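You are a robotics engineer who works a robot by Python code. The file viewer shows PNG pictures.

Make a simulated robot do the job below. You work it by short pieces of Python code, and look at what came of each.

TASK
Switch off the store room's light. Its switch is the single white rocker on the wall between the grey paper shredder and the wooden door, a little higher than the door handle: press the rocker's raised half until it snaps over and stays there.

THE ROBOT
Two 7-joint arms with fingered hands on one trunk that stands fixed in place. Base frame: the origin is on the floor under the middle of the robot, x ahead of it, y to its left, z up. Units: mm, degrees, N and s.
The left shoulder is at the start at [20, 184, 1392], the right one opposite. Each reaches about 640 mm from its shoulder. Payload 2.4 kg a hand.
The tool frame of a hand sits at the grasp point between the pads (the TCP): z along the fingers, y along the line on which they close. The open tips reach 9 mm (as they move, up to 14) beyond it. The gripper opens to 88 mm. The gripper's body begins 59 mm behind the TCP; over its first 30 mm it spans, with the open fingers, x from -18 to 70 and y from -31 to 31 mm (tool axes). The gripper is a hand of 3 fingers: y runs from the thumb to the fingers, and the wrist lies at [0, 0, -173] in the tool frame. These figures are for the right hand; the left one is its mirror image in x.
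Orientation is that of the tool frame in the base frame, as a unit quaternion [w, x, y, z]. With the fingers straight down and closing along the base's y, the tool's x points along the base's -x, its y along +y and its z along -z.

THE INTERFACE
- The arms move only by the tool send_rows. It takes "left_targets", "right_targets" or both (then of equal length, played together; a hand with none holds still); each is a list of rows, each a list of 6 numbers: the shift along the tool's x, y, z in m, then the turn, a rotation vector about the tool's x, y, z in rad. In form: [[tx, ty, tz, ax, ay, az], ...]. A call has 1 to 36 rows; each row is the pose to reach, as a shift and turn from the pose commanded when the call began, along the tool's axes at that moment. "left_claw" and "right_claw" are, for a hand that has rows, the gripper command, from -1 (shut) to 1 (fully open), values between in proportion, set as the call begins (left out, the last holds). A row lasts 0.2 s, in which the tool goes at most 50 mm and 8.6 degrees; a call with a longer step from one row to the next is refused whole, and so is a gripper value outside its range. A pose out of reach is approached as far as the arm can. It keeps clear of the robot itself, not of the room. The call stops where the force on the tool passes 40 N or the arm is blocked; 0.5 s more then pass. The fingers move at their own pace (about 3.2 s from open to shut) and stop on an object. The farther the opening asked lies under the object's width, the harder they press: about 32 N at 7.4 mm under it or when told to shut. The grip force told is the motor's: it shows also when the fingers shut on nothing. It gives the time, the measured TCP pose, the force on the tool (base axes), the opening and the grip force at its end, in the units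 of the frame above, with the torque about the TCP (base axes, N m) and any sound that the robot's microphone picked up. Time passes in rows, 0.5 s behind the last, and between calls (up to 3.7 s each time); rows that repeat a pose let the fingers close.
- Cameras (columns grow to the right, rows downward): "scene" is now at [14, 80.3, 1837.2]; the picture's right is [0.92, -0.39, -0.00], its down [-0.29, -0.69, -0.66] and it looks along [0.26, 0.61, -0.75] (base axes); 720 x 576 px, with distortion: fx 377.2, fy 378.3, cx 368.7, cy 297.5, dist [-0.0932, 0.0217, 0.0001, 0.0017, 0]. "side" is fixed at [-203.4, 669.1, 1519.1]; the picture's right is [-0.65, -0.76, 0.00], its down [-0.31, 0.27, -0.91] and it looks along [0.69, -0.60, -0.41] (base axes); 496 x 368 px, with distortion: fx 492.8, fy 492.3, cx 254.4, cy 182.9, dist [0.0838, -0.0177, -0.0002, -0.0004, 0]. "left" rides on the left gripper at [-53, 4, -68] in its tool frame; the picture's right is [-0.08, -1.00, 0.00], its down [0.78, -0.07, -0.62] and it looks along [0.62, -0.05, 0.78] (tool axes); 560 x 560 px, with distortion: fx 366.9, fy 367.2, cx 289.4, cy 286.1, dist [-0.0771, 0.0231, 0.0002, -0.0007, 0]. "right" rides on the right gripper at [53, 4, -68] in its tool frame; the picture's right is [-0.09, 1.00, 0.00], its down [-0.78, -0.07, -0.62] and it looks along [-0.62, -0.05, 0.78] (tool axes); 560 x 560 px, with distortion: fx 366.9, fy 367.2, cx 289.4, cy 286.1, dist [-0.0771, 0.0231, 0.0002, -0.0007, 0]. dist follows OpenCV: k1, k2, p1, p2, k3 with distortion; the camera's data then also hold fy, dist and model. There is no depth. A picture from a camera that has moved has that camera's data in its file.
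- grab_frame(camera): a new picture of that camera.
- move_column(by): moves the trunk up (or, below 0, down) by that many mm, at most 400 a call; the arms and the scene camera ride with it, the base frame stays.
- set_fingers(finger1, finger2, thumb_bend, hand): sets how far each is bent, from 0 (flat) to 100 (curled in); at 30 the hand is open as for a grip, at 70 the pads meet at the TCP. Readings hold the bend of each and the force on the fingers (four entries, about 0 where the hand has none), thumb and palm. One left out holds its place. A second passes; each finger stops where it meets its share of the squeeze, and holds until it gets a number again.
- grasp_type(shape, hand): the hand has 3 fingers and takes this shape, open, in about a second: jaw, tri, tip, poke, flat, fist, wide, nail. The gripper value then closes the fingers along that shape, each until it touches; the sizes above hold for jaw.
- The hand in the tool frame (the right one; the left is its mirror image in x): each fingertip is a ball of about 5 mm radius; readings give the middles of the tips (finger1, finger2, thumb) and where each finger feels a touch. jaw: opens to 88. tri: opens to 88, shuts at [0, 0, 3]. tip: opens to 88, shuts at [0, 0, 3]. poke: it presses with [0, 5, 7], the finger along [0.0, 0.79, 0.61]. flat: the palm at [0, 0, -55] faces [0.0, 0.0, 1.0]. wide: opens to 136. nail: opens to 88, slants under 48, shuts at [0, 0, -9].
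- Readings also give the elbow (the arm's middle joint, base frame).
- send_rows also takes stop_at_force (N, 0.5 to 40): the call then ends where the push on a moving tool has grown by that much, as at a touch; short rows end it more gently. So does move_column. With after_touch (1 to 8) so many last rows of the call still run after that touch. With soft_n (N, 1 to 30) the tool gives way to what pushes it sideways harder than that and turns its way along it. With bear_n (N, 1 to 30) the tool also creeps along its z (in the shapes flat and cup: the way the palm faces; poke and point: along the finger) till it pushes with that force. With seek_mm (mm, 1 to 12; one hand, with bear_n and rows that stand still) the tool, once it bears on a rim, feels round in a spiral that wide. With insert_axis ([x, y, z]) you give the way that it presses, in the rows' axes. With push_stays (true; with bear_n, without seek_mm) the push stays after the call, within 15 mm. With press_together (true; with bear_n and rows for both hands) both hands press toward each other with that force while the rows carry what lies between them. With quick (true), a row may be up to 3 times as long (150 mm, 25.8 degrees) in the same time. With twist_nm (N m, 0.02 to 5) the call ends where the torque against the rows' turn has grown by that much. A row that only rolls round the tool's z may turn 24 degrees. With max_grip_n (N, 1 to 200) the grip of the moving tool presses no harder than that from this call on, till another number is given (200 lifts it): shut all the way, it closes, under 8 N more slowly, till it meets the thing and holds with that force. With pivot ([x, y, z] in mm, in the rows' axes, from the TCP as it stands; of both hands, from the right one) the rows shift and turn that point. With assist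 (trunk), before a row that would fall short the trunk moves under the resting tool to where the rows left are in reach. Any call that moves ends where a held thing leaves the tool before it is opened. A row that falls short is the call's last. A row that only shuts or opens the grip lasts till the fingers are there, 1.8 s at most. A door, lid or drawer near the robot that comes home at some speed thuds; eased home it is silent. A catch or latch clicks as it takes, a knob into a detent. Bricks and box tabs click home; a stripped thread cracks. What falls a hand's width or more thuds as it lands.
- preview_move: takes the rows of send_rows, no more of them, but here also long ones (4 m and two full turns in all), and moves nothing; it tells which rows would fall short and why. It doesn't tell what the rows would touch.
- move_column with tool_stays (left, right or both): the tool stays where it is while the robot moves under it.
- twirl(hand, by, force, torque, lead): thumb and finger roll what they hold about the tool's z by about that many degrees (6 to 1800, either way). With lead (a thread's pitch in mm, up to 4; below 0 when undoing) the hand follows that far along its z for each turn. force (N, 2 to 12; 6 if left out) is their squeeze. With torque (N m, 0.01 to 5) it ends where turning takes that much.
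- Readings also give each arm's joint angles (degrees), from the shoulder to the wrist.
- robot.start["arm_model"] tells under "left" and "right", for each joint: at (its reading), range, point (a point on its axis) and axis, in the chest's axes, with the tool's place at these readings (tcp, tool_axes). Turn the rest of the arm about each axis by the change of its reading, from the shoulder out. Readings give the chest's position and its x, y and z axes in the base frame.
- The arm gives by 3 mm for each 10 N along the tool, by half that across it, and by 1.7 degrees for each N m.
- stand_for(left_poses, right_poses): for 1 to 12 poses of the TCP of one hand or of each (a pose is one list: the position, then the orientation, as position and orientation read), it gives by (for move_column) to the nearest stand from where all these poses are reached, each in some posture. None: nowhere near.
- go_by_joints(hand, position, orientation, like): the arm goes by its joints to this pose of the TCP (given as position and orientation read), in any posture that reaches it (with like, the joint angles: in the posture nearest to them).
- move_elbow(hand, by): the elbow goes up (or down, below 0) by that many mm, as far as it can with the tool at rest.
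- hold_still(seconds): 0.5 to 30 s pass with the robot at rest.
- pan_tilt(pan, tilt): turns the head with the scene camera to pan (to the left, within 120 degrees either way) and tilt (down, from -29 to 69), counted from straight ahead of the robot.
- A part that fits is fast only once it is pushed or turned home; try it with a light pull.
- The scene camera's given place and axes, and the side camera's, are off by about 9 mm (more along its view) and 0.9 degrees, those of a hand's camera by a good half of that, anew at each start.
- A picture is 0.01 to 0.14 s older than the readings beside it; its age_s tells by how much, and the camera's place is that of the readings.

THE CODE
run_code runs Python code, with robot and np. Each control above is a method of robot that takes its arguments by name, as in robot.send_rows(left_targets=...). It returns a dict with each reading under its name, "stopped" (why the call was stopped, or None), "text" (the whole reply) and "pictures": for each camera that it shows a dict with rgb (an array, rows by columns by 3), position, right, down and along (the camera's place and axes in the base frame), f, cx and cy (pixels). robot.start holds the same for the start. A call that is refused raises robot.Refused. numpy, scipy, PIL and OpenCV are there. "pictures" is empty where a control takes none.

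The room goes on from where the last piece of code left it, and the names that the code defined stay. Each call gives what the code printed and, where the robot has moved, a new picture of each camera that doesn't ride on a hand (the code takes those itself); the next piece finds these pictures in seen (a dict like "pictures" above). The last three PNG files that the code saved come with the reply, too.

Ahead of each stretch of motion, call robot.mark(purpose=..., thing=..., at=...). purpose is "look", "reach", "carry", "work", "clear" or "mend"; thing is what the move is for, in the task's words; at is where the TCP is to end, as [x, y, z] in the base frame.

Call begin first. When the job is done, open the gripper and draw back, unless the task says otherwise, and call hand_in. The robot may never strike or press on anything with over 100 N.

Request:
begin()

```text
The code runs in /workdir/runs/start0.
clock: 0.0
left_position: [244.3, 376.7, 1289.6]
left_orientation: [0.0, 0.0, 1.0, 0.001]
left_contact_force: [0.5, -0.1, 0.3]
left_torque: [0.0, 0.02, -0.01]
left_opening: 88.0
left_grip_force: 0.1
left_shape: jaw
left_bend: [30.0, 30.0, 30.0]
left_finger forces: [0.0, 0.1, 0.1, 0.0, 0.0, 0.0]
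left_fingertips: [[-7.3, 49.6, 3.2], [8.2, 48.8, 2.8], [0.3, -50.1, 3.2]]
left_joint angles: [158.9, 12.4, -40.3, 110.9, 6.4, -45.4, 43.9]
left_elbow: [118.8, 251.5, 1598.9]
right_position: [324.8, 22.3, 1285.7]
right_orientation: [0.0, -0.001, 1.0, 0.0]
right_contact_force: [0.4, 0.1, -0.5]
right_torque: [-0.02, 0.0, -0.02]
right_opening: 88.0
right_grip_force: 0.0
right_shape: jaw
right_bend: [30.0, 30.0, 30.0]
right_finger forces: [0.1, 0.0, 0.1, 0.0, 0.0, 0.1]
right_fingertips: [[7.4, 48.7, 4.4], [-7.9, 49.4, 4.2], [-0.8, -49.9, 3.7]]
right_joint angles: [135.9, -6.9, 45.5, 85.2, -30.0, -60.8, -35.0]
right_elbow: [196.1, -139.7, 1546.6]
trunk travel left (down, up): [-605.0, 225.0]
chest position: [0.2, -0.2, 1391.0]
chest axes: [[1.0, 0.0, -0.0002], [0.0, 1.0, -0.0001], [0.0002, 0.0001, 1.0]]
head pan, tilt: [67.3, 48.5]
at 0 s; pictures: scene, side
```

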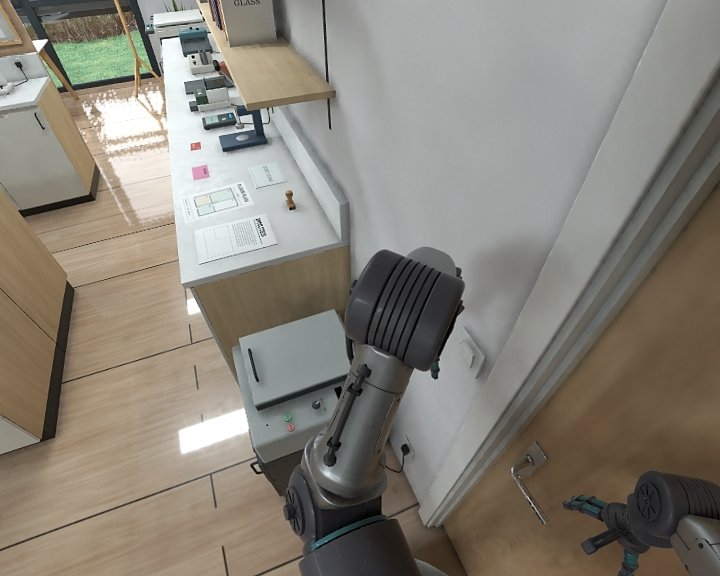

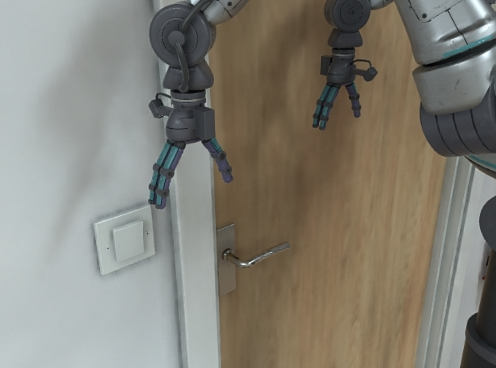

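```python
import cv2
from PIL import Image
S=robot.start
print(S.keys())
for k,p in S['pictures'].items():
    print(k,{a:b for a,b in p.items() if a!='rgb'})
print(S['arm_model'])
def crop(p,x0,y0,x1,y1,s,name):
    im=Image.fromarray(p['rgb'][y0:y1,x0:x1]).resize(((x1-x0)*s,(y1-y0)*s),Image.BICUBIC); im.save(name)
crop(S['pictures']['scene'],440,310,510,390,10,'a.png')
crop(S['pictures']['side'],80,190,170,290,9,'b.png')
r=robot.grab_frame(camera='left')
print(r['text'])
Image.fromarray(r['pictures']['left']['rgb']).save('c.png')
```

```text
dict_keys(['stopped', 'text', 'clock', 'left_position', 'left_orientation', 'left_contact_force', 'left_torque', 'left_opening', 'left_grip_force', 'left_shape', 'left_bend', 'left_finger forces', 'left_fingertips', 'left_joint angles', 'left_elbow', 'right_position', 'right_orientation', 'right_contact_force', 'right_torque', 'right_opening', 'right_grip_force', 'right_shape', 'right_bend', 'right_finger forces', 'right_fingertips', 'right_joint angles', 'right_elbow', 'trunk travel left (down, up)', 'chest position', 'chest axes', 'head pan, tilt', 'pictures', 'arm_model'])
scene {'position': array([  14. ,   80.3, 1837.2]), 'right': array([ 9.222e-01, -3.866e-01, -2.000e-04]), 'down': array([-0.2895, -0.6904, -0.663 ]), 'along': array([ 0.2562,  0.6115, -0.7486]), 'f': 377.2, 'cx': 368.7, 'cy': 297.5, 'fy': 378.3, 'dist': array([-0.0932,  0.0217,  0.0001,  0.0017,  0.    ]), 'model': 'radial', 'age_s': 0.037}
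right {'position': array([ 271.1,   26.2, 1354. ]), 'right': array([ 8.460e-02,  9.964e-01, -4.000e-04]), 'down': array([ 0.7817, -0.0661,  0.6201]), 'along': array([ 0.618 , -0.0528, -0.7845]), 'f': 366.9, 'cx': 289.4, 'cy': 286.1, 'fy': 367.2, 'dist': array([-0.0771,  0.0231,  0.0002, -0.0007,  0.    ]), 'model': 'radial', 'age_s': 0.031}
left {'position': array([ 298.1,  380.8, 1357.1]), 'right': array([ 0.0853, -0.9964, -0.0011]), 'down': array([-0.7808, -0.0676,  0.6212]), 'along': array([-0.6189, -0.0521, -0.7837]), 'f': 366.9, 'cx': 289.4, 'cy': 286.1, 'fy': 367.2, 'dist': array([-0.0771,  0.0231,  0.0002, -0.0007,  0.    ]), 'model': 'radial', 'age_s': 0.049}
side {'position': array([-203.4,  669.1, 1519.1]), 'right': array([-0.6537, -0.7568,  0.    ]), 'down': array([-0.3102,  0.268 , -0.9121]), 'along': array([ 0.6903, -0.5962, -0.4099]), 'f': 492.8, 'cx': 254.4, 'cy': 182.9, 'fy': 492.3, 'dist': array([ 0.0838, -0.0177, -0.0002, -0.0004,  0.    ]), 'model': 'radial', 'age_s': 0.085}
{'left': {'at': [158.93, 12.4, -40.26, 110.91, 6.42, -45.37, 43.87], 'range': [[-66.0, 170.0], [-23.0, 147.0], [-147.0, 147.0], [2.0, 144.0], [-164.0, 164.0], [-115.0, 115.0], [-172.0, 172.0]], 'point': [[19.7, 123.0, 0.3], [19.7, 184.1, 0.3], [44.9, 199.5, 65.7], [121.0, 252.0, 207.7], [170.6, 299.4, 176.6], [244.7, 376.5, 71.2], [244.7, 376.5, 16.2]], 'axis': [[0.0, -1.0, -0.0001], [-0.9332, 0.0, 0.3593], [-0.3509, -0.2146, -0.9115], [-0.662, 0.7453, 0.0794], [-0.4934, -0.5132, 0.7023], [0.7209, -0.693, 0.0001], [-0.0003, -0.0002, 1.0]], 'slides': [False, False, False, False, False, False, False], 'tcp': [244.8, 376.5, -101.9], 'tool_axes': [[-1.0, -0.0001, -0.0003], [-0.0001, 1.0, 0.0002], [0.0003, 0.0002, -1.0]]}, 'right': {'at': [135.92, -6.91, 45.49, 85.2, -29.98, -60.76, -34.99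], 'range': [[-66.0, 170.0], [-23.0, 147.0], [-147.0, 147.0], [2.0, 144.0], [-164.0, 164.0], [-115.0, 115.0], [-172.0, 172.0]], 'point': [[19.7, -123.4, 0.2], [19.7, -184.5, 0.2], [69.2, -175.9, 51.4], [196.5, -137.2, 156.4], [248.9, -85.0, 141.8], [324.0, 22.4, 68.6], [324.1, 22.4, 13.6]], 'axis': [[0.0, -1.0, -0.0001], [0.7185, 0.0001, -0.6956], [0.6905, 0.1203, 0.7133], [-0.571, 0.6959, 0.4354], [0.5003, 0.7156, -0.4876], [0.8199, -0.5726, 0.0009], [0.0013, 0.0003, -1.0]], 'slides': [False, False, False, False, False, False, False], 'tcp': [324.2, 22.5, -104.5], 'tool_axes': [[-1.0, -0.001, -0.0013], [-0.001, 1.0, 0.0003], [0.0013, 0.0003, -1.0]]}}
taken
at 0 s; pictures: a.png, b.png, c.png
```

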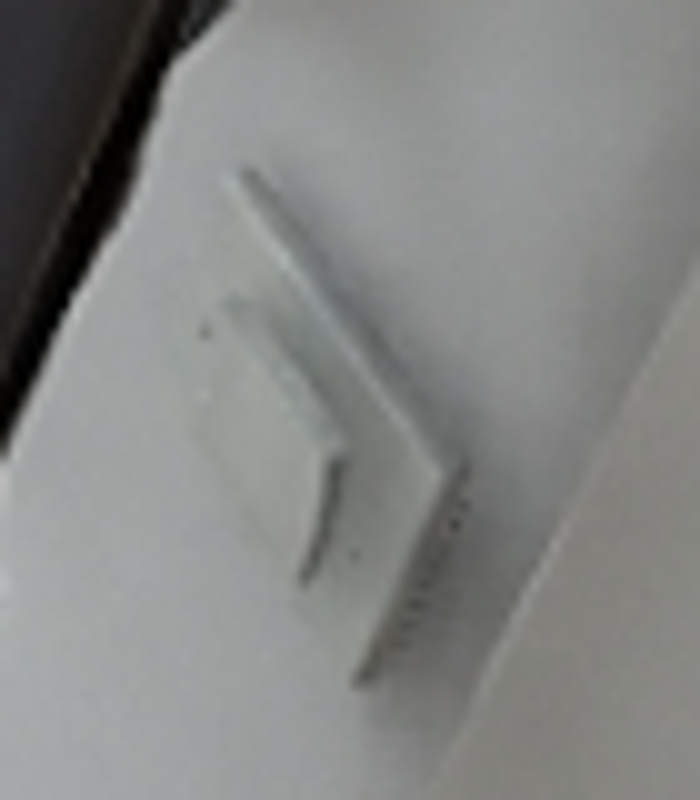

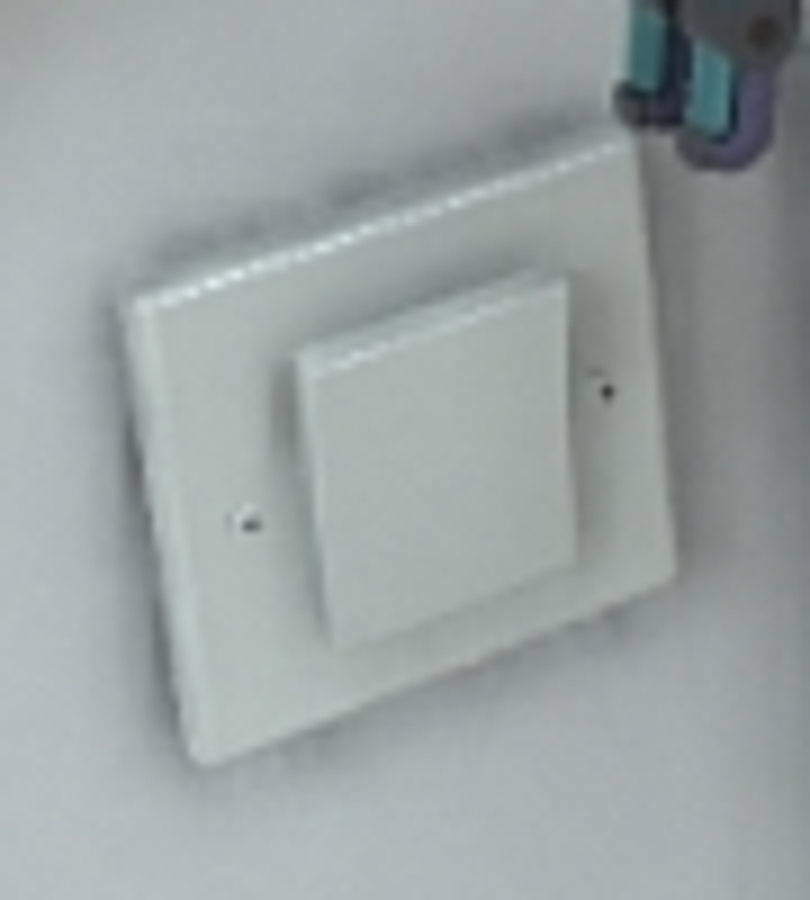

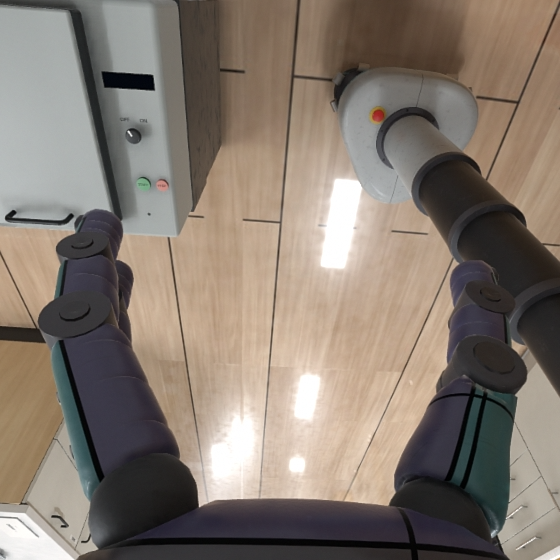

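```python
def ray(p,u,v):
    K=np.array([[p['f'],0,p['cx']],[0,p['fy'],p['cy']],[0,0,1.]])
    x,y=cv2.undistortPoints(np.array([[[u,v]]],float),K,np.array(p['dist'],float))[0,0]
    d=np.array(p['right'])*x+np.array(p['down'])*y+np.array(p['along'])
    return np.array(p['position'],float),d/np.linalg.norm(d)
def proj(p,P):
    K=np.array([[p['f'],0,p['cx']],[0,p['fy'],p['cy']],[0,0,1.]])
    R=np.array([p['right'],p['down'],p['along']]); c=(np.atleast_2d(P)-p['position'])@R.T
    return cv2.projectPoints(c,np.zeros(3),np.zeros(3),K,np.array(p['dist'],float))[0][:,0]
def tri(rs):
    A=np.zeros((3,3));b=np.zeros(3)
    for o,d in rs:
        M=np.eye(3)-np.outer(d,d);A+=M;b+=M@o
    P=np.linalg.solve(A,b)
    return P,[np.linalg.norm(np.cross(P-o,d)) for o,d in rs]
sc,sd=S['pictures']['scene'],S['pictures']['side']
pts={'TL':((232,180),(148,305)),'TR':((445,478),(635,143)),'BR':((352,685),(678,578)),'sL':((207,331),(248,521)),'sR':((355,555),(605,390)),'rTL':((222,315),(312,372)),'rTR':((328,455),(565,283)),'rBR':((300,585),(577,560))}
np.set_printoptions(precision=2,suppress=True)
for k,(a,b) in pts.items():
    print(k,*tri([ray(sc,440+a[0]/10-.5,310+a[1]/10-.5),ray(sd,80+b[0]/9-.5,190+b[1]/9-.5)]))
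# floor line of the wall
for uv in [(424,523),(405,470),(443,528),(465,574)]:
    o,d=ray(sc,*uv);print(uv,o+d*(-o[2]/d[2]))
for uv in [(349,243),(181,286),(161,40)]:
    o,d=ray(sc,*uv);print(uv,o+d*((900-o[2])/d[2]))
print(tri([ray(sc,546,523),ray(sd,289,245)]),tri([ray(sc,530,458),ray(sd,227,255)]))
from scipy.spatial.transform import Rotation as Rot
def RR(q): return Rot.from_quat([q[1],q[2],q[3],q[0]]).as_matrix()
for h in ['left','right']:
    T=np.array(S[h+'_position'])+np.array(S[h+'_fingertips'])@RR(S[h+'_orientation']).T
    print(h,proj(sc,T),proj(sd,T))
crop(sd,130,80,380,230,4,'a.png')
crop(sc,400,330,720,576,3,'b.png')
Image.fromarray(S['pictures']['right']['rgb']).save('c.png')
```

```text
TL [ 383.78  446.55 1195.37] [np.float64(2.0027798939071686), np.float64(2.0027798939072543)]
TR [ 383.01  365.23 1195.95] [np.float64(2.1955534753000303), np.float64(2.195553475300142)]
BR [ 381.73  365.42 1114.26] [np.float64(2.016156212857756), np.float64(2.016156212857627)]
sL [ 380.44  436.96 1154.91] [np.float64(1.4595420124813412), np.float64(1.4595420124814886)]
sR [ 379.23  375.83 1155.14] [np.float64(1.1622191213128645), np.float64(1.1622191213127737)]
rTL [ 372.61  426.58 1180.24] [np.float64(0.712400436704185), np.float64(0.7124004367042033)]
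rTR [ 371.62  385.58 1182.3 ] [np.float64(2.2678289903179576), np.float64(2.267828990317849)]
rBR [ 377.71  385.29 1128.  ] [np.float64(2.0724984171421736), np.float64(2.072498417142145)]
(424, 523) [358.28 282.53   0.  ]
(405, 470) [382.02 519.45   0.  ]
(443, 528) [424.57 232.02   0.  ]
(465, 574) [422.83  45.36   0.  ]
(349, 243) [ 372.45 1130.36  900.  ]
(181, 286) [-250.86 1149.66  900.  ]
(161, 40) [-264.29 4845.55  900.  ]
(array([ 388.28,   70.82, 1008.89]), [np.float64(2.5302006952017178), np.float64(2.530200695201448)]) (array([ 436.41,  188.74, 1012.2 ]), [np.float64(3.1718767873807145), np.float64(3.1718767873807012)])
left [[415.71 329.19]
 [408.31 332.07]
 [439.25 375.23]] [[152.93 188.2 ]
 [160.8  192.14]
 [227.45 168.14]]
right [[576.87 508.63]
 [585.02 503.02]
 [635.48 582.99]] [[322.6  119.22]
 [315.42 117.17]
 [356.77 107.01]]
at 0 s; pictures: a.png, b.png, c.png
```

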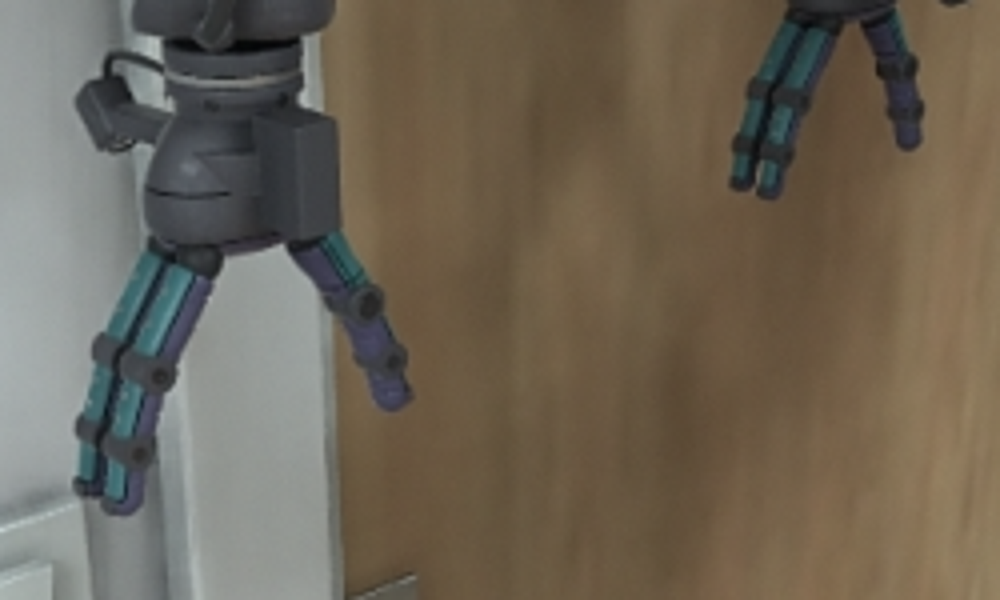

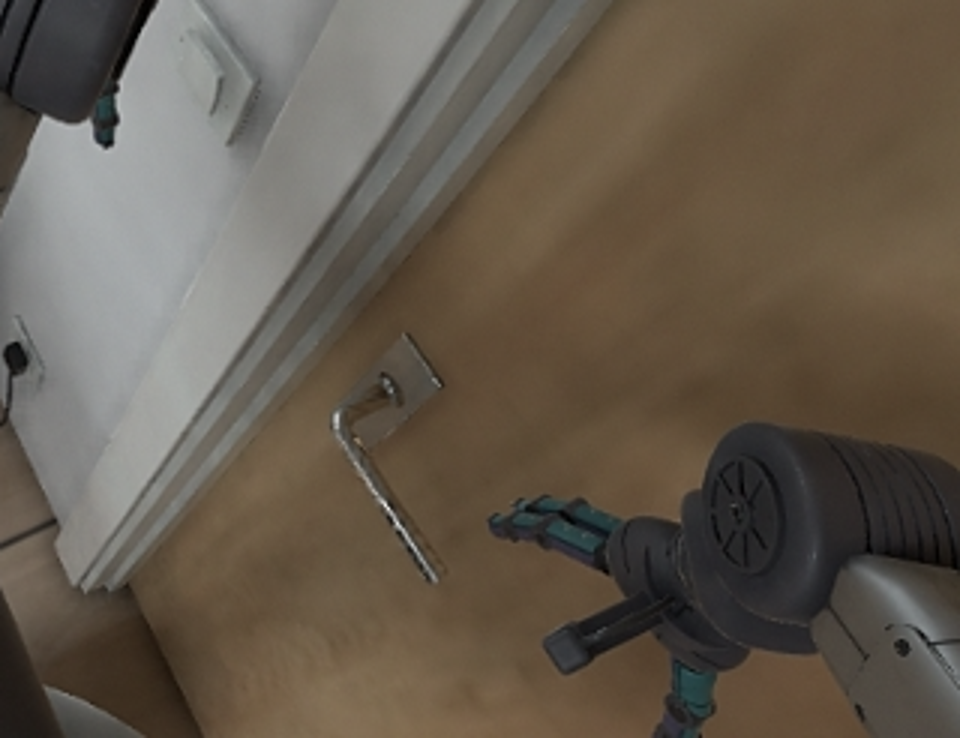

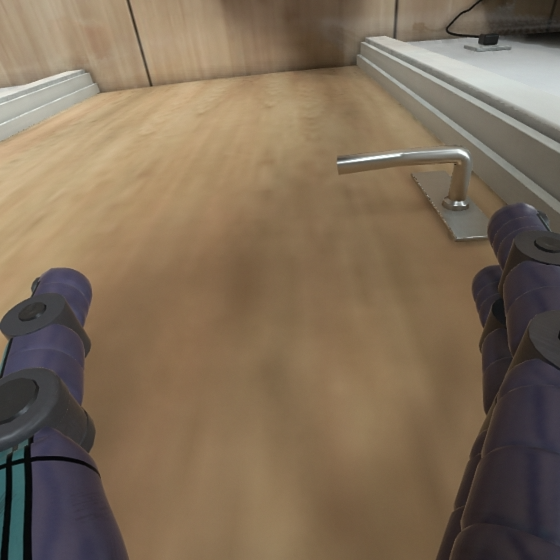

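```python
from scipy.optimize import least_squares
def adj(p,x):
    q=dict(p);R=Rot.from_rotvec(np.radians(x[3:6])).as_matrix()
    q['position']=np.array(p['position'])+x[:3]
    for k in['right','down','along']:q[k]=R@np.array(p[k])
    return q
TL=np.array(S['left_position'])+np.array(S['left_fingertips'])@RR(S['left_orientation']).T
TRt=np.array(S['right_position'])+np.array(S['right_fingertips'])@RR(S['right_orientation']).T
f4=lambda x,y:(130+x/4-.5,80+y/4-.5); f3=lambda x,y:(400+x/3-.5,330+y/3-.5)
kn_sd=[(TL[1],f4(121,498)),(TL[2],f4(392,394)),(TRt[0],f4(769,187)),(TRt[1],f4(742,180)),(TRt[2],f4(908,138))]
kn_sc=[(TL[2],f3(106,139)),(TRt[0],f3(498,523)),(TRt[1],f3(523,507))]
keys=list(pts)
def res(x):
    a,b=adj(sc,x[:6]),adj(sd,x[6:12]);P=x[12:].reshape(-1,3);r=[]
    for X,uv in kn_sc:r+=list((proj(a,X)[0]-uv)/.8)
    for X,uv in kn_sd:r+=list((proj(b,X)[0]-uv)/.8)
    for k,X in zip(keys,P):
        A,B=pts[k]
        r+=list((proj(a,X)[0]-(440+A[0]/10-.5,310+A[1]/10-.5))/.8);r+=list((proj(b,X)[0]-(80+B[0]/9-.5,190+B[1]/9-.5))/.8)
    r+=list(x[:12]/np.array([7,7,7,.6,.6,.6]*2))
    return np.array(r)
o=least_squares(res,np.r_[np.zeros(12),np.tile([380,405,1160.],len(keys))])
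print(o.x[:12],o.cost)
for k,X in zip(keys,o.x[12:].reshape(-1,3)):print(k,X)
xsc,xsd=o.x[:6],o.x[6:12]
def rows_to(p0,R0,p1,R1,n,ease=True):
    rv=Rot.from_matrix(R0.T@R1).as_rotvec();d=R0.T@(np.array(p1)-p0)/1000
    t=np.arange(1,n+1)/n
    if ease:t=t*t*(3-2*t)
    return [list(map(float,np.r_[d*s,rv*s])) for s in t]
p0=np.array(S['left_position']);R0=RR(S['left_orientation'])
for th in[0,10,20]:
    R1=Rot.from_euler('y',-(90-th),degrees=True).as_matrix()@np.diag([-1,1,-1.])
    print(th,robot.preview_move(left_targets=rows_to(p0,R0,[320,403,1185],R1,16)+rows_to(p0,R0,[378,403,1185],R1,1))['text'])
```

```text
[-2.44 -7.22 16.39 -0.31 -0.29 -0.16  4.43 -4.41  6.74  0.09 -0.51 -0.16] 7.845375614905339
TL [ 390.4   439.6  1205.32]
TR [ 389.98  357.79 1205.44]
BR [ 389.51  357.82 1123.21]
sL [ 387.63  430.05 1164.7 ]
sR [ 386.74  368.58 1164.59]
rTL [ 379.71  419.87 1190.24]
rTR [ 378.5   378.28 1191.73]
rBR [ 385.22  377.87 1137.15]
0 every row is in reach
left fingertips at the last pose, as now bent (base frame): [[382.0, 452.0, 1192.0], [382.0, 452.0, 1176.0], [382.0, 353.0, 1185.0]]
10 every row is in reach
left fingertips at the last pose, as now bent (base frame): [[383.0, 452.0, 1192.0], [380.0, 452.0, 1176.0], [382.0, 353.0, 1184.0]]
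20 every row is in reach
left fingertips at the last pose, as now bent (base frame): [[384.0, 452.0, 1191.0], [379.0, 452.0, 1176.0], [382.0, 353.0, 1184.0]]
at 0 s; pictures: scene, side
```

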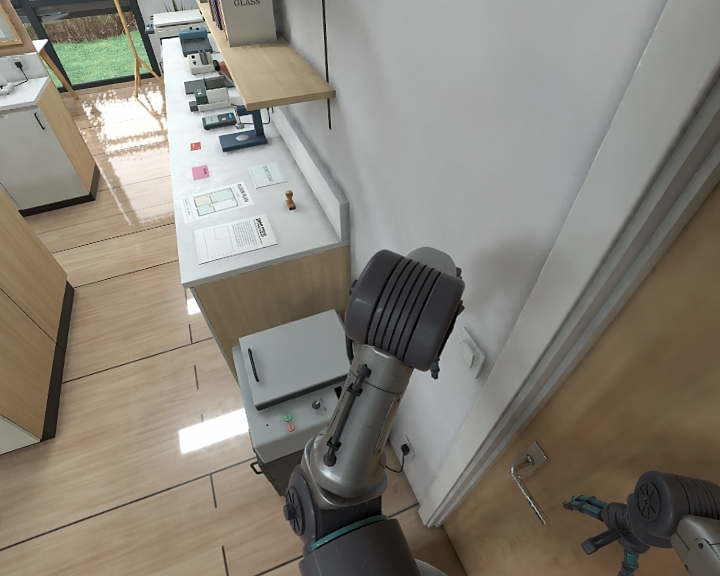

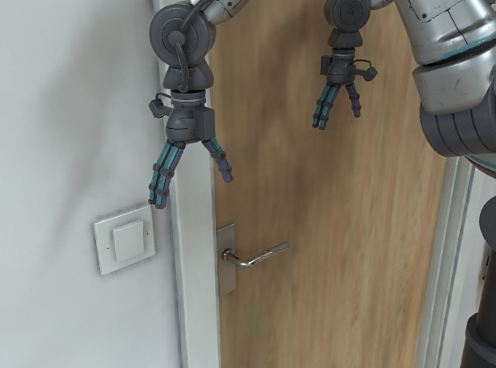

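```python
robot.mark(purpose='reach',thing="the light switch's raised half",at=[325,394,1181])
r=robot.grasp_type(shape='poke',hand='left');print(r['text'])
g=robot.grab_frame(camera='side')['pictures']['side'];crop(g,120,80,260,230,6,'a.png')
g=robot.grab_frame(camera='left')['pictures']['left'];Image.fromarray(g['rgb']).save('b.png')
```

```text
clock: 1.6
left_position: [244.3, 376.7, 1289.7]
left_orientation: [0.0, 0.0, 1.0, 0.001]
left_contact_force: [1.0, 0.4, 1.0]
left_torque: [-0.01, 0.0, 0.04]
left_opening: 0.4
left_grip_force: 0.1
left_shape: poke
left_bend: [74.0, 74.0, 100.0]
left_finger forces: [0.0, 0.0, 0.0, 0.0, 0.0, 0.0]
left_fingertips: [[-8.4, 8.9, -11.4], [7.7, 8.9, -12.5], [0.0, 17.5, -8.2]]
left_joint angles: [158.9, 12.4, -40.3, 110.9, 6.4, -45.4, 43.9]
left_elbow: [118.8, 251.5, 1598.9]
right_position: [324.8, 22.3, 1285.7]
right_orientation: [0.0, -0.001, 1.0, 0.0]
right_contact_force: [0.0, 0.1, -0.3]
right_torque: [0.03, 0.01, -0.01]
right_opening: 88.0
right_grip_force: 0.2
right_shape: jaw
right_bend: [30.0, 30.0, 30.0]
right_finger forces: [0.1, 0.0, 0.1, 0.1, 0.0, 0.0]
right_fingertips: [[7.4, 48.7, 4.4], [-7.9, 49.4, 4.2], [-0.8, -49.9, 3.7]]
right_joint angles: [135.9, -6.9, 45.5, 85.2, -30.0, -60.8, -35.0]
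right_elbow: [196.1, -139.7, 1546.6]
trunk travel left (down, up): [-605.0, 225.0]
chest position: [0.2, -0.2, 1391.0]
chest axes: [[1.0, 0.0, -0.0002], [0.0, 1.0, -0.0001], [0.0002, 0.0001, 1.0]]
head pan, tilt: [67.3, 48.5]
at 2 s; pictures: scene, side, a.png, b.png
```

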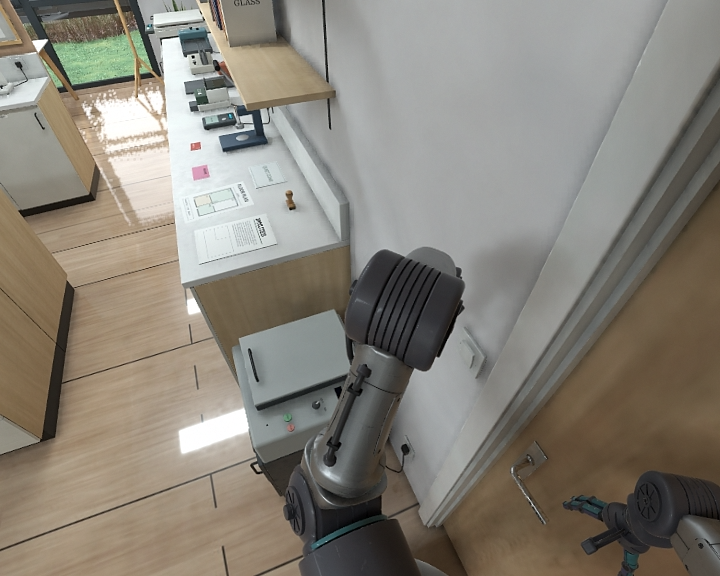

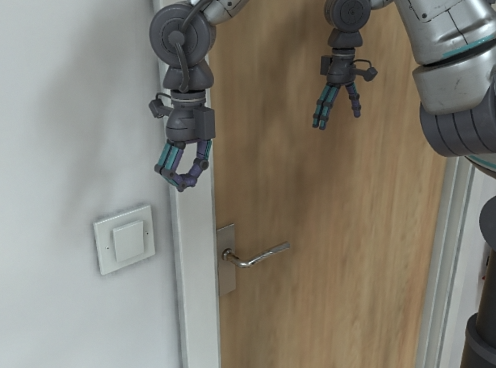

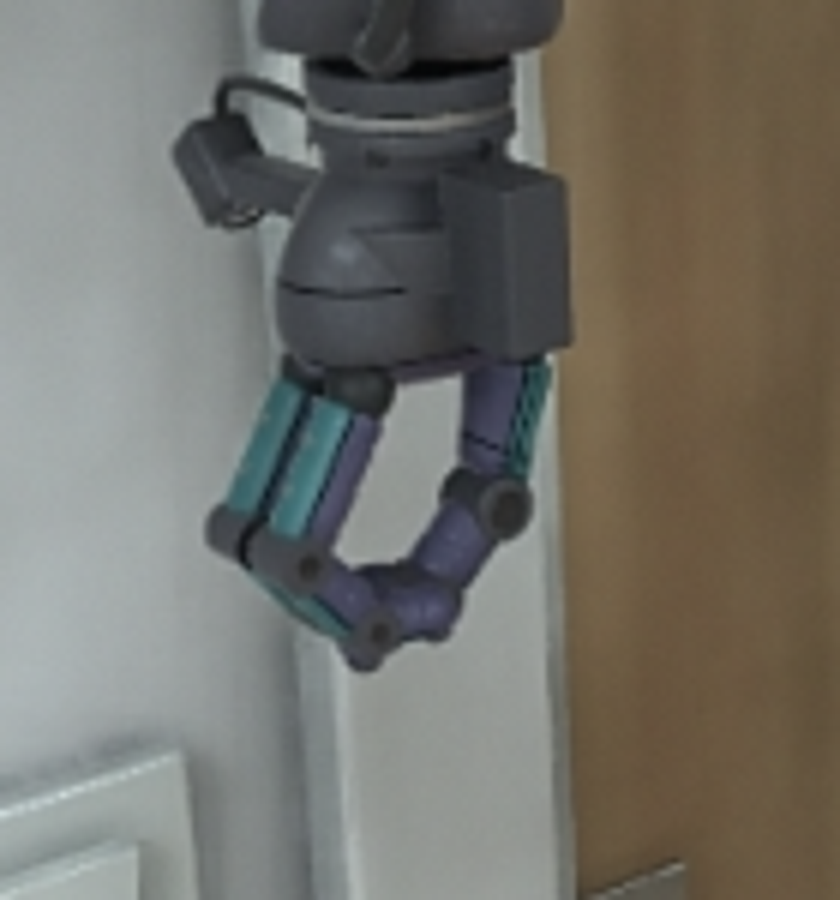

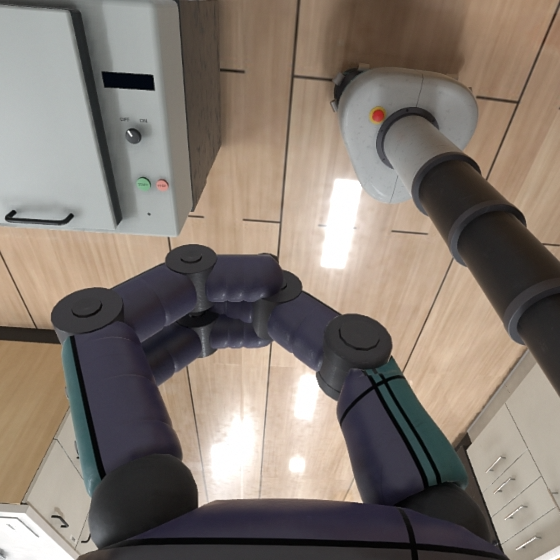

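```python
print(robot.preview_move(left_targets=[[0,0,0,0,0,0]])['text'])
g=robot.grab_frame(camera='left')['pictures']['left'];
im=cv2.resize(g['rgb'],None,fx=2,fy=2,interpolation=cv2.INTER_CUBIC)
P=np.array(r['left_position'])+np.array(r['left_fingertips']+[[0,5,7]] if isinstance(r['left_fingertips'],list) else np.vstack([r['left_fingertips'],[0,5,7]]))@RR(r['left_orientation']).T
for uv in proj(g,P):cv2.circle(im,tuple(int(2*a) for a in uv),5,(255,0,0),-1)
Image.fromarray(im).save('b.png')
```

```text
every row is in reach
left fingertips at the last pose, as now bent (base frame): [[253.0, 386.0, 1301.0], [237.0, 386.0, 1301.0], [245.0, 395.0, 1297.0]]
at 2 s; pictures: scene, side, b.png
```

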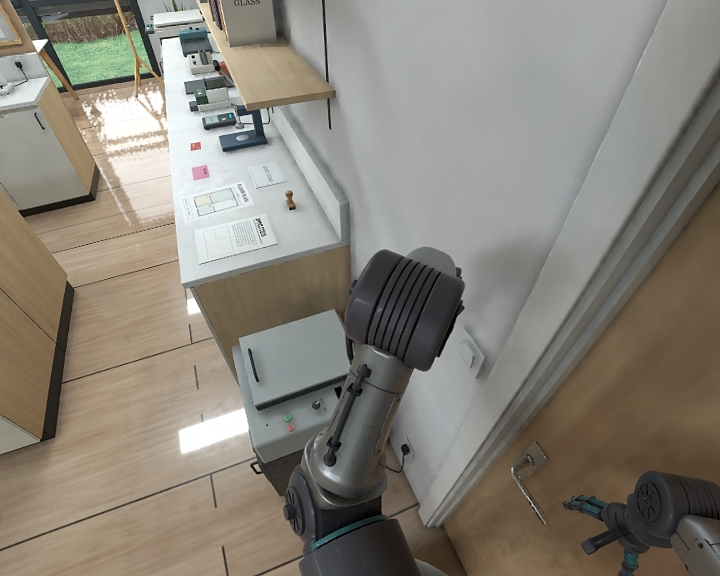

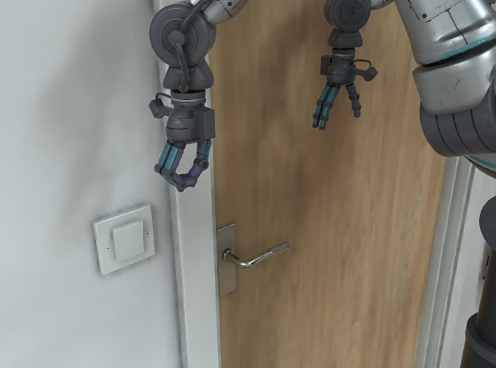

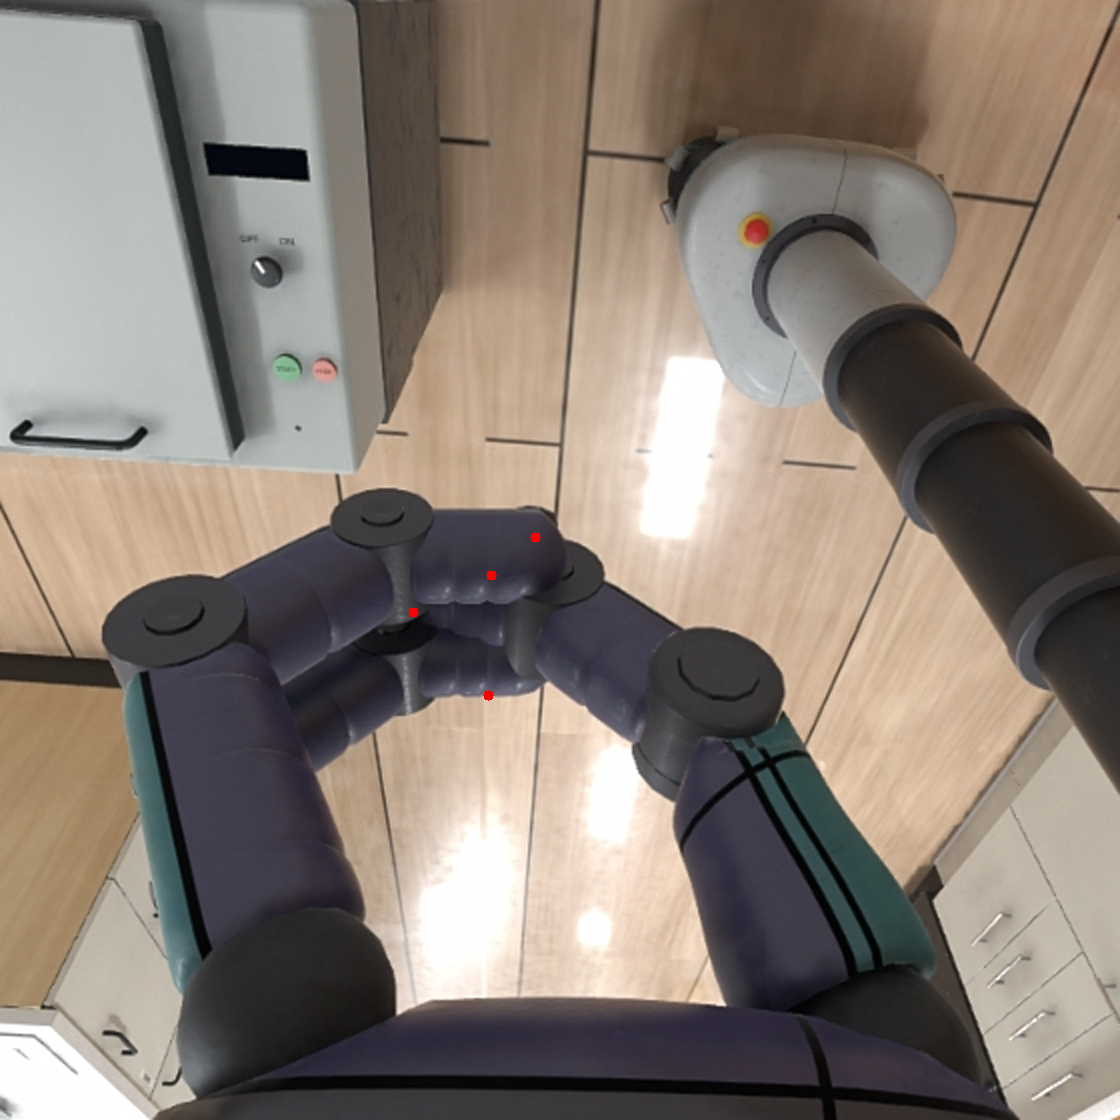

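```python
r=robot.set_fingers(finger1=50,hand='left')
def show(r):
    print('\n'.join(l for l in r['text'].split('\n') if not l.startswith(('right','chest','head','trunk'))), r['stopped'])
show(r)
g=robot.grab_frame(camera='side')['pictures']['side'];crop(g,120,80,260,230,6,'a.png')
g=robot.grab_frame(camera='left')['pictures']['left'];Image.fromarray(g['rgb']).save('b.png')
```

```text
clock: 2.8
left_position: [244.3, 376.7, 1289.7]
left_orientation: [0.0, 0.0, 1.0, 0.001]
left_contact_force: [-0.6, 0.0, -0.2]
left_mean force: [0.07, -0.26, 0.24]
left_torque: [0.01, -0.01, -0.01]
left_opening: 10.0
left_grip_force: 0.1
left_shape: fingers
left_bend: [51.0, 79.0, 94.0]
left_finger forces: [0.0, 0.1, 0.0, 0.0, 0.0, 0.1]
left_fingertips: [[-8.4, 26.4, 2.6], [7.2, 7.7, -19.3], [0.2, 1.2, 2.4]]
left_joint angles: [158.9, 12.4, -40.3, 110.9, 6.4, -45.4, 43.9]
left_elbow: [118.8, 251.5, 1598.9] None
at 3 s; pictures: scene, side, a.png, b.png
```

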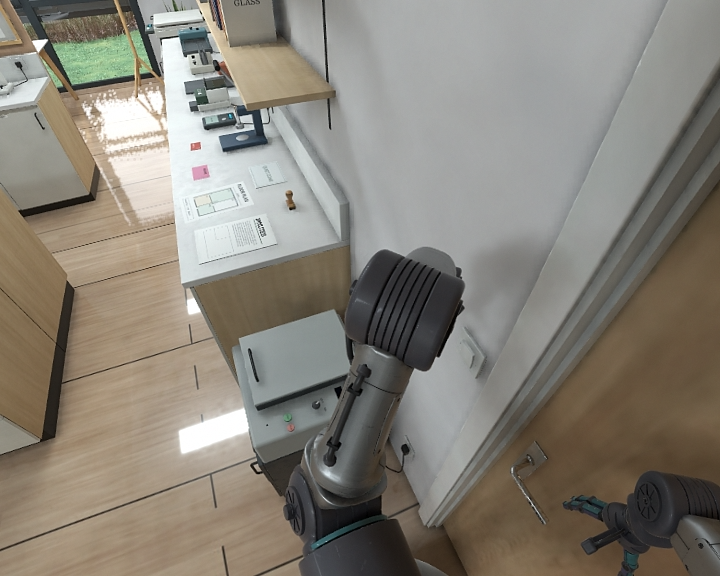

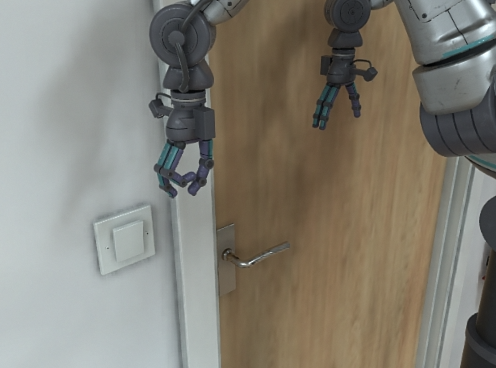

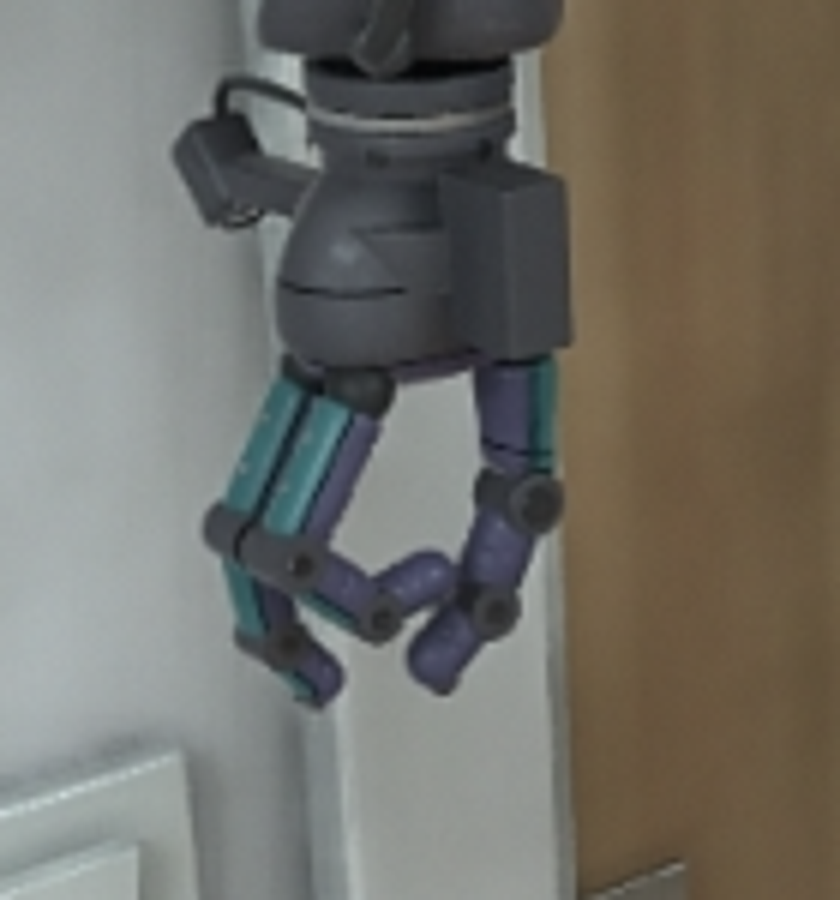

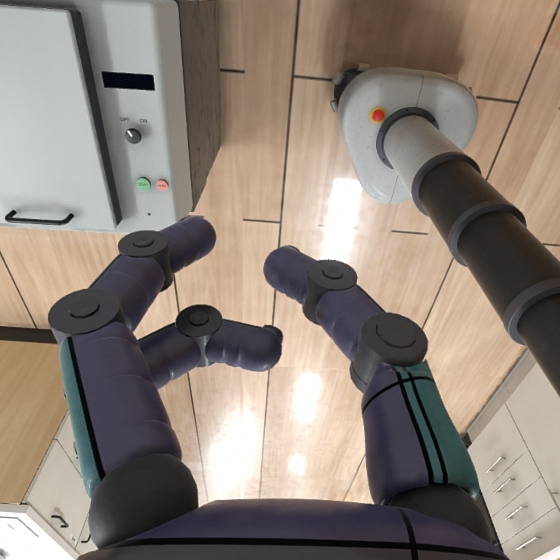

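```python
r=robot.set_fingers(finger1=80,hand='left');show(r)
ft=np.array(r['left_fingertips'])
R1=Rot.from_euler('z',-15,degrees=True).as_matrix()@Rot.from_euler('y',-85,degrees=True).as_matrix()@np.diag([-1,1,-1.])
tip_goal=np.array([330,399,1181.])
p1=tip_goal-R1@ft[2]
p0=np.array(r['left_position']);R0=RR(r['left_orientation'])
rows=rows_to(p0,R0,p1,R1,17)
pv=robot.preview_move(left_targets=rows+rows_to(p0,R0,p1+[60,0,0],R1,1));print(pv['text'])
if ft[2][2]>0 and ft[0][2]<-12 and pv['text'].startswith('every row'):
    robot.mark(purpose='reach',thing="the light switch's raised half",at=[float(a) for a in p1])
    r=robot.send_rows(left_targets=rows);show(r)
gs=robot.grab_frame(camera='side')['pictures']['side'];crop(gs,20,160,180,300,6,'a.png')
g=robot.grab_frame(camera='left')['pictures']['left'];crop(g,0,0,560,560,2,'b.png')
```

```text
clock: 3.6
left_position: [244.4, 376.7, 1289.7]
left_orientation: [0.0, 0.0, 1.0, 0.001]
left_contact_force: [-0.2, 0.8, 0.3]
left_mean force: [-0.21, -0.08, -0.11]
left_torque: [-0.01, 0.0, 0.01]
left_opening: 0.1
left_grip_force: 0.0
left_shape: fingers
left_bend: [74.0, 79.0, 89.0]
left_finger forces: [0.0, 0.1, 0.1, 0.0, 0.0, 0.1]
left_fingertips: [[-7.5, 1.0, -1.5], [7.2, 7.7, -19.3], [-0.5, 0.5, 3.5]]
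left_joint angles: [158.9, 12.4, -40.3, 110.9, 6.4, -45.4, 43.9]
left_elbow: [118.8, 251.5, 1598.9] None
every row is in reach
left fingertips at the last pose, as now bent (base frame): [[386.0, 400.0, 1189.0], [370.0, 412.0, 1174.0], [391.0, 398.0, 1180.0]]
at 4 s; pictures: scene, side, a.png, b.png
```

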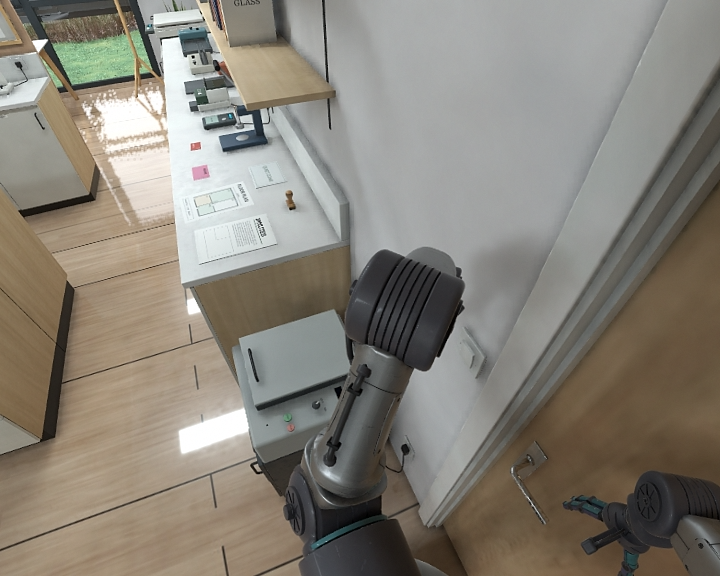

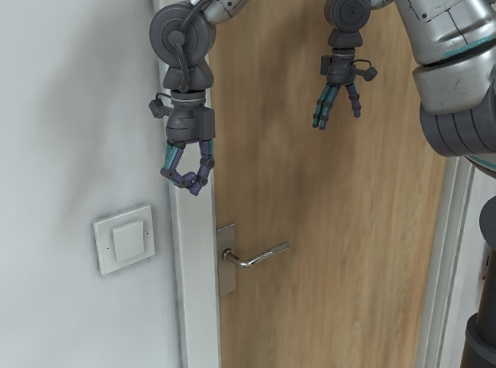

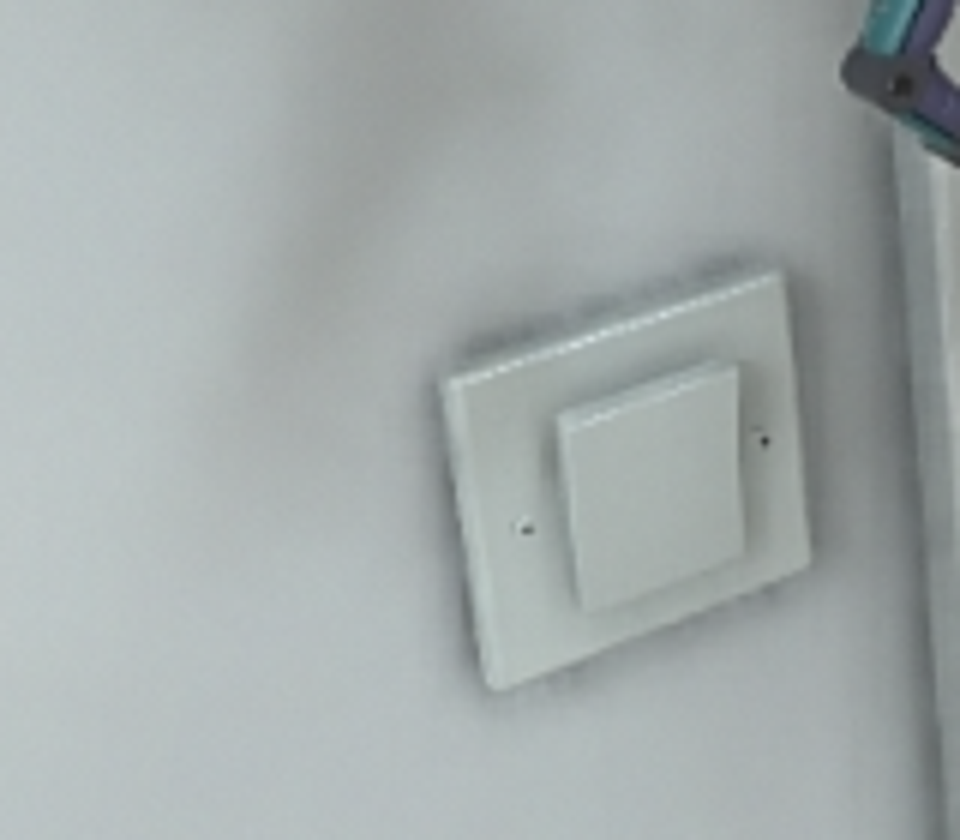

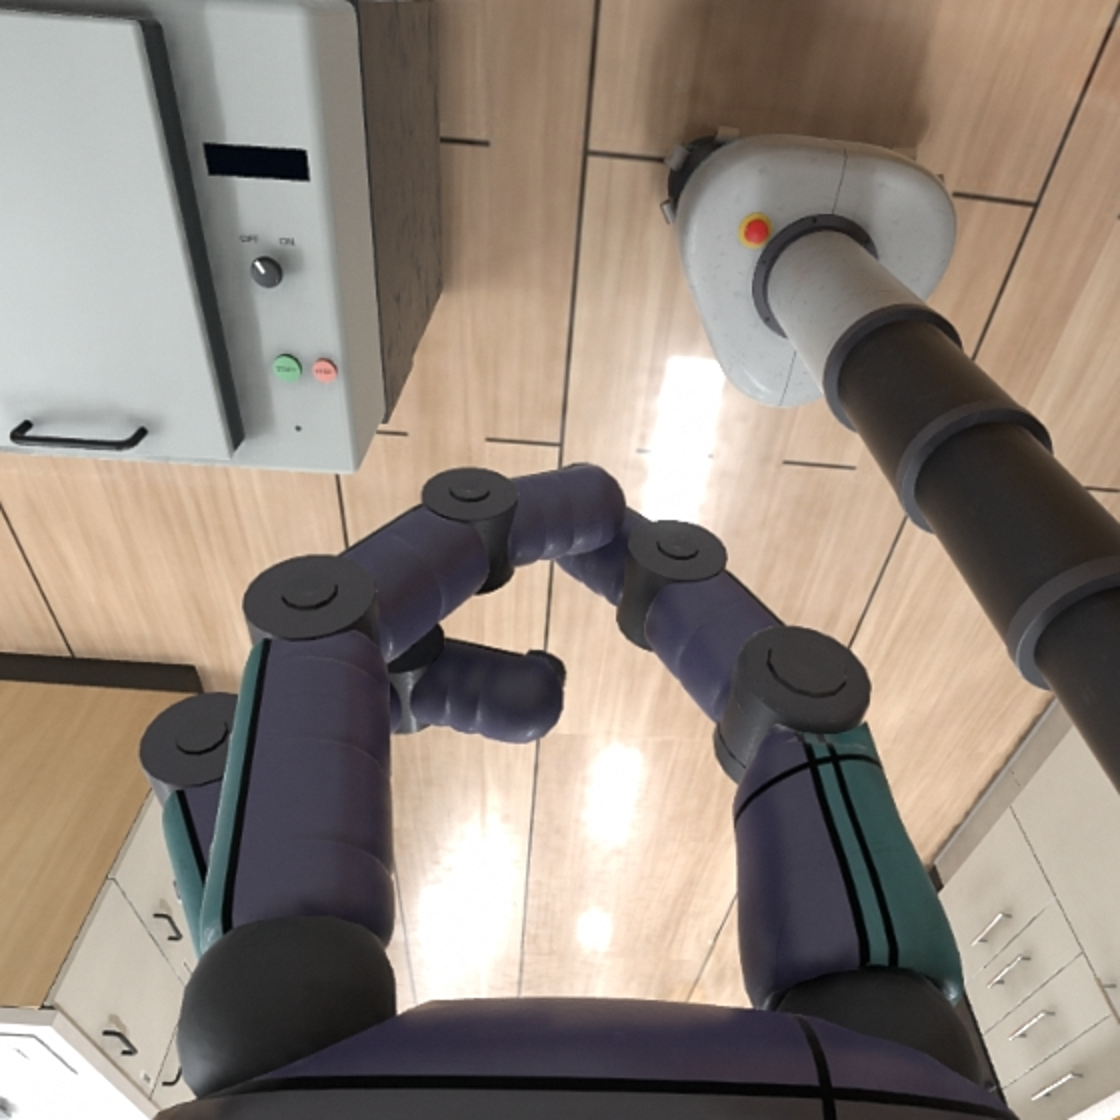

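```python
R1=Rot.from_euler('z',-10,degrees=True).as_matrix()@Rot.from_euler('y',-90,degrees=True).as_matrix()@np.diag([-1,1,-1.])
p1=np.array([330,399,1181.])-R1@ft[2]
rows=rows_to(p0,R0,p1,R1,17)
pv=robot.preview_move(left_targets=rows+rows_to(p0,R0,p1+[60,0,0],R1,1));print(pv['text'])
if pv['text'].startswith('every row'):
    robot.mark(purpose='reach',thing="the light switch's raised half",at=[float(a) for a in p1])
    r=robot.send_rows(left_targets=rows);show(r)
gs=robot.grab_frame(camera='side')['pictures']['side'];crop(gs,20,160,180,300,6,'a.png')
g=robot.grab_frame(camera='left')['pictures']['left'];crop(g,0,0,560,560,2,'b.png')
```

```text
every row is in reach
left fingertips at the last pose, as now bent (base frame): [[385.0, 400.0, 1188.0], [370.0, 410.0, 1172.0], [391.0, 398.0, 1180.0]]
clock: 7.3
left_position: [327.3, 400.1, 1180.7]
left_orientation: [0.704, 0.063, 0.705, -0.062]
left_contact_force: [0.0, 0.8, 0.5]
left_torque: [-0.01, 0.0, -0.01]
left_opening: 0.1
left_grip_force: 0.0
left_shape: fingers
left_bend: [75.0, 79.0, 35.0]
left_finger forces: [0.0, 0.0, 0.0, 0.0, 0.1, 0.0]
left_fingertips: [[-8.3, -0.1, -1.9], [7.2, 7.7, -19.3], [-0.6, -1.3, 3.8]]
left_joint angles: [147.7, 91.6, -23.4, 94.3, 79.7, -55.2, -89.2]
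left_elbow: [34.2, 422.0, 1366.9]
left joints allow a turn about the tool's z of: [80.0, -260.0] None
at 7 s; pictures: scene, side, a.png, b.png
```

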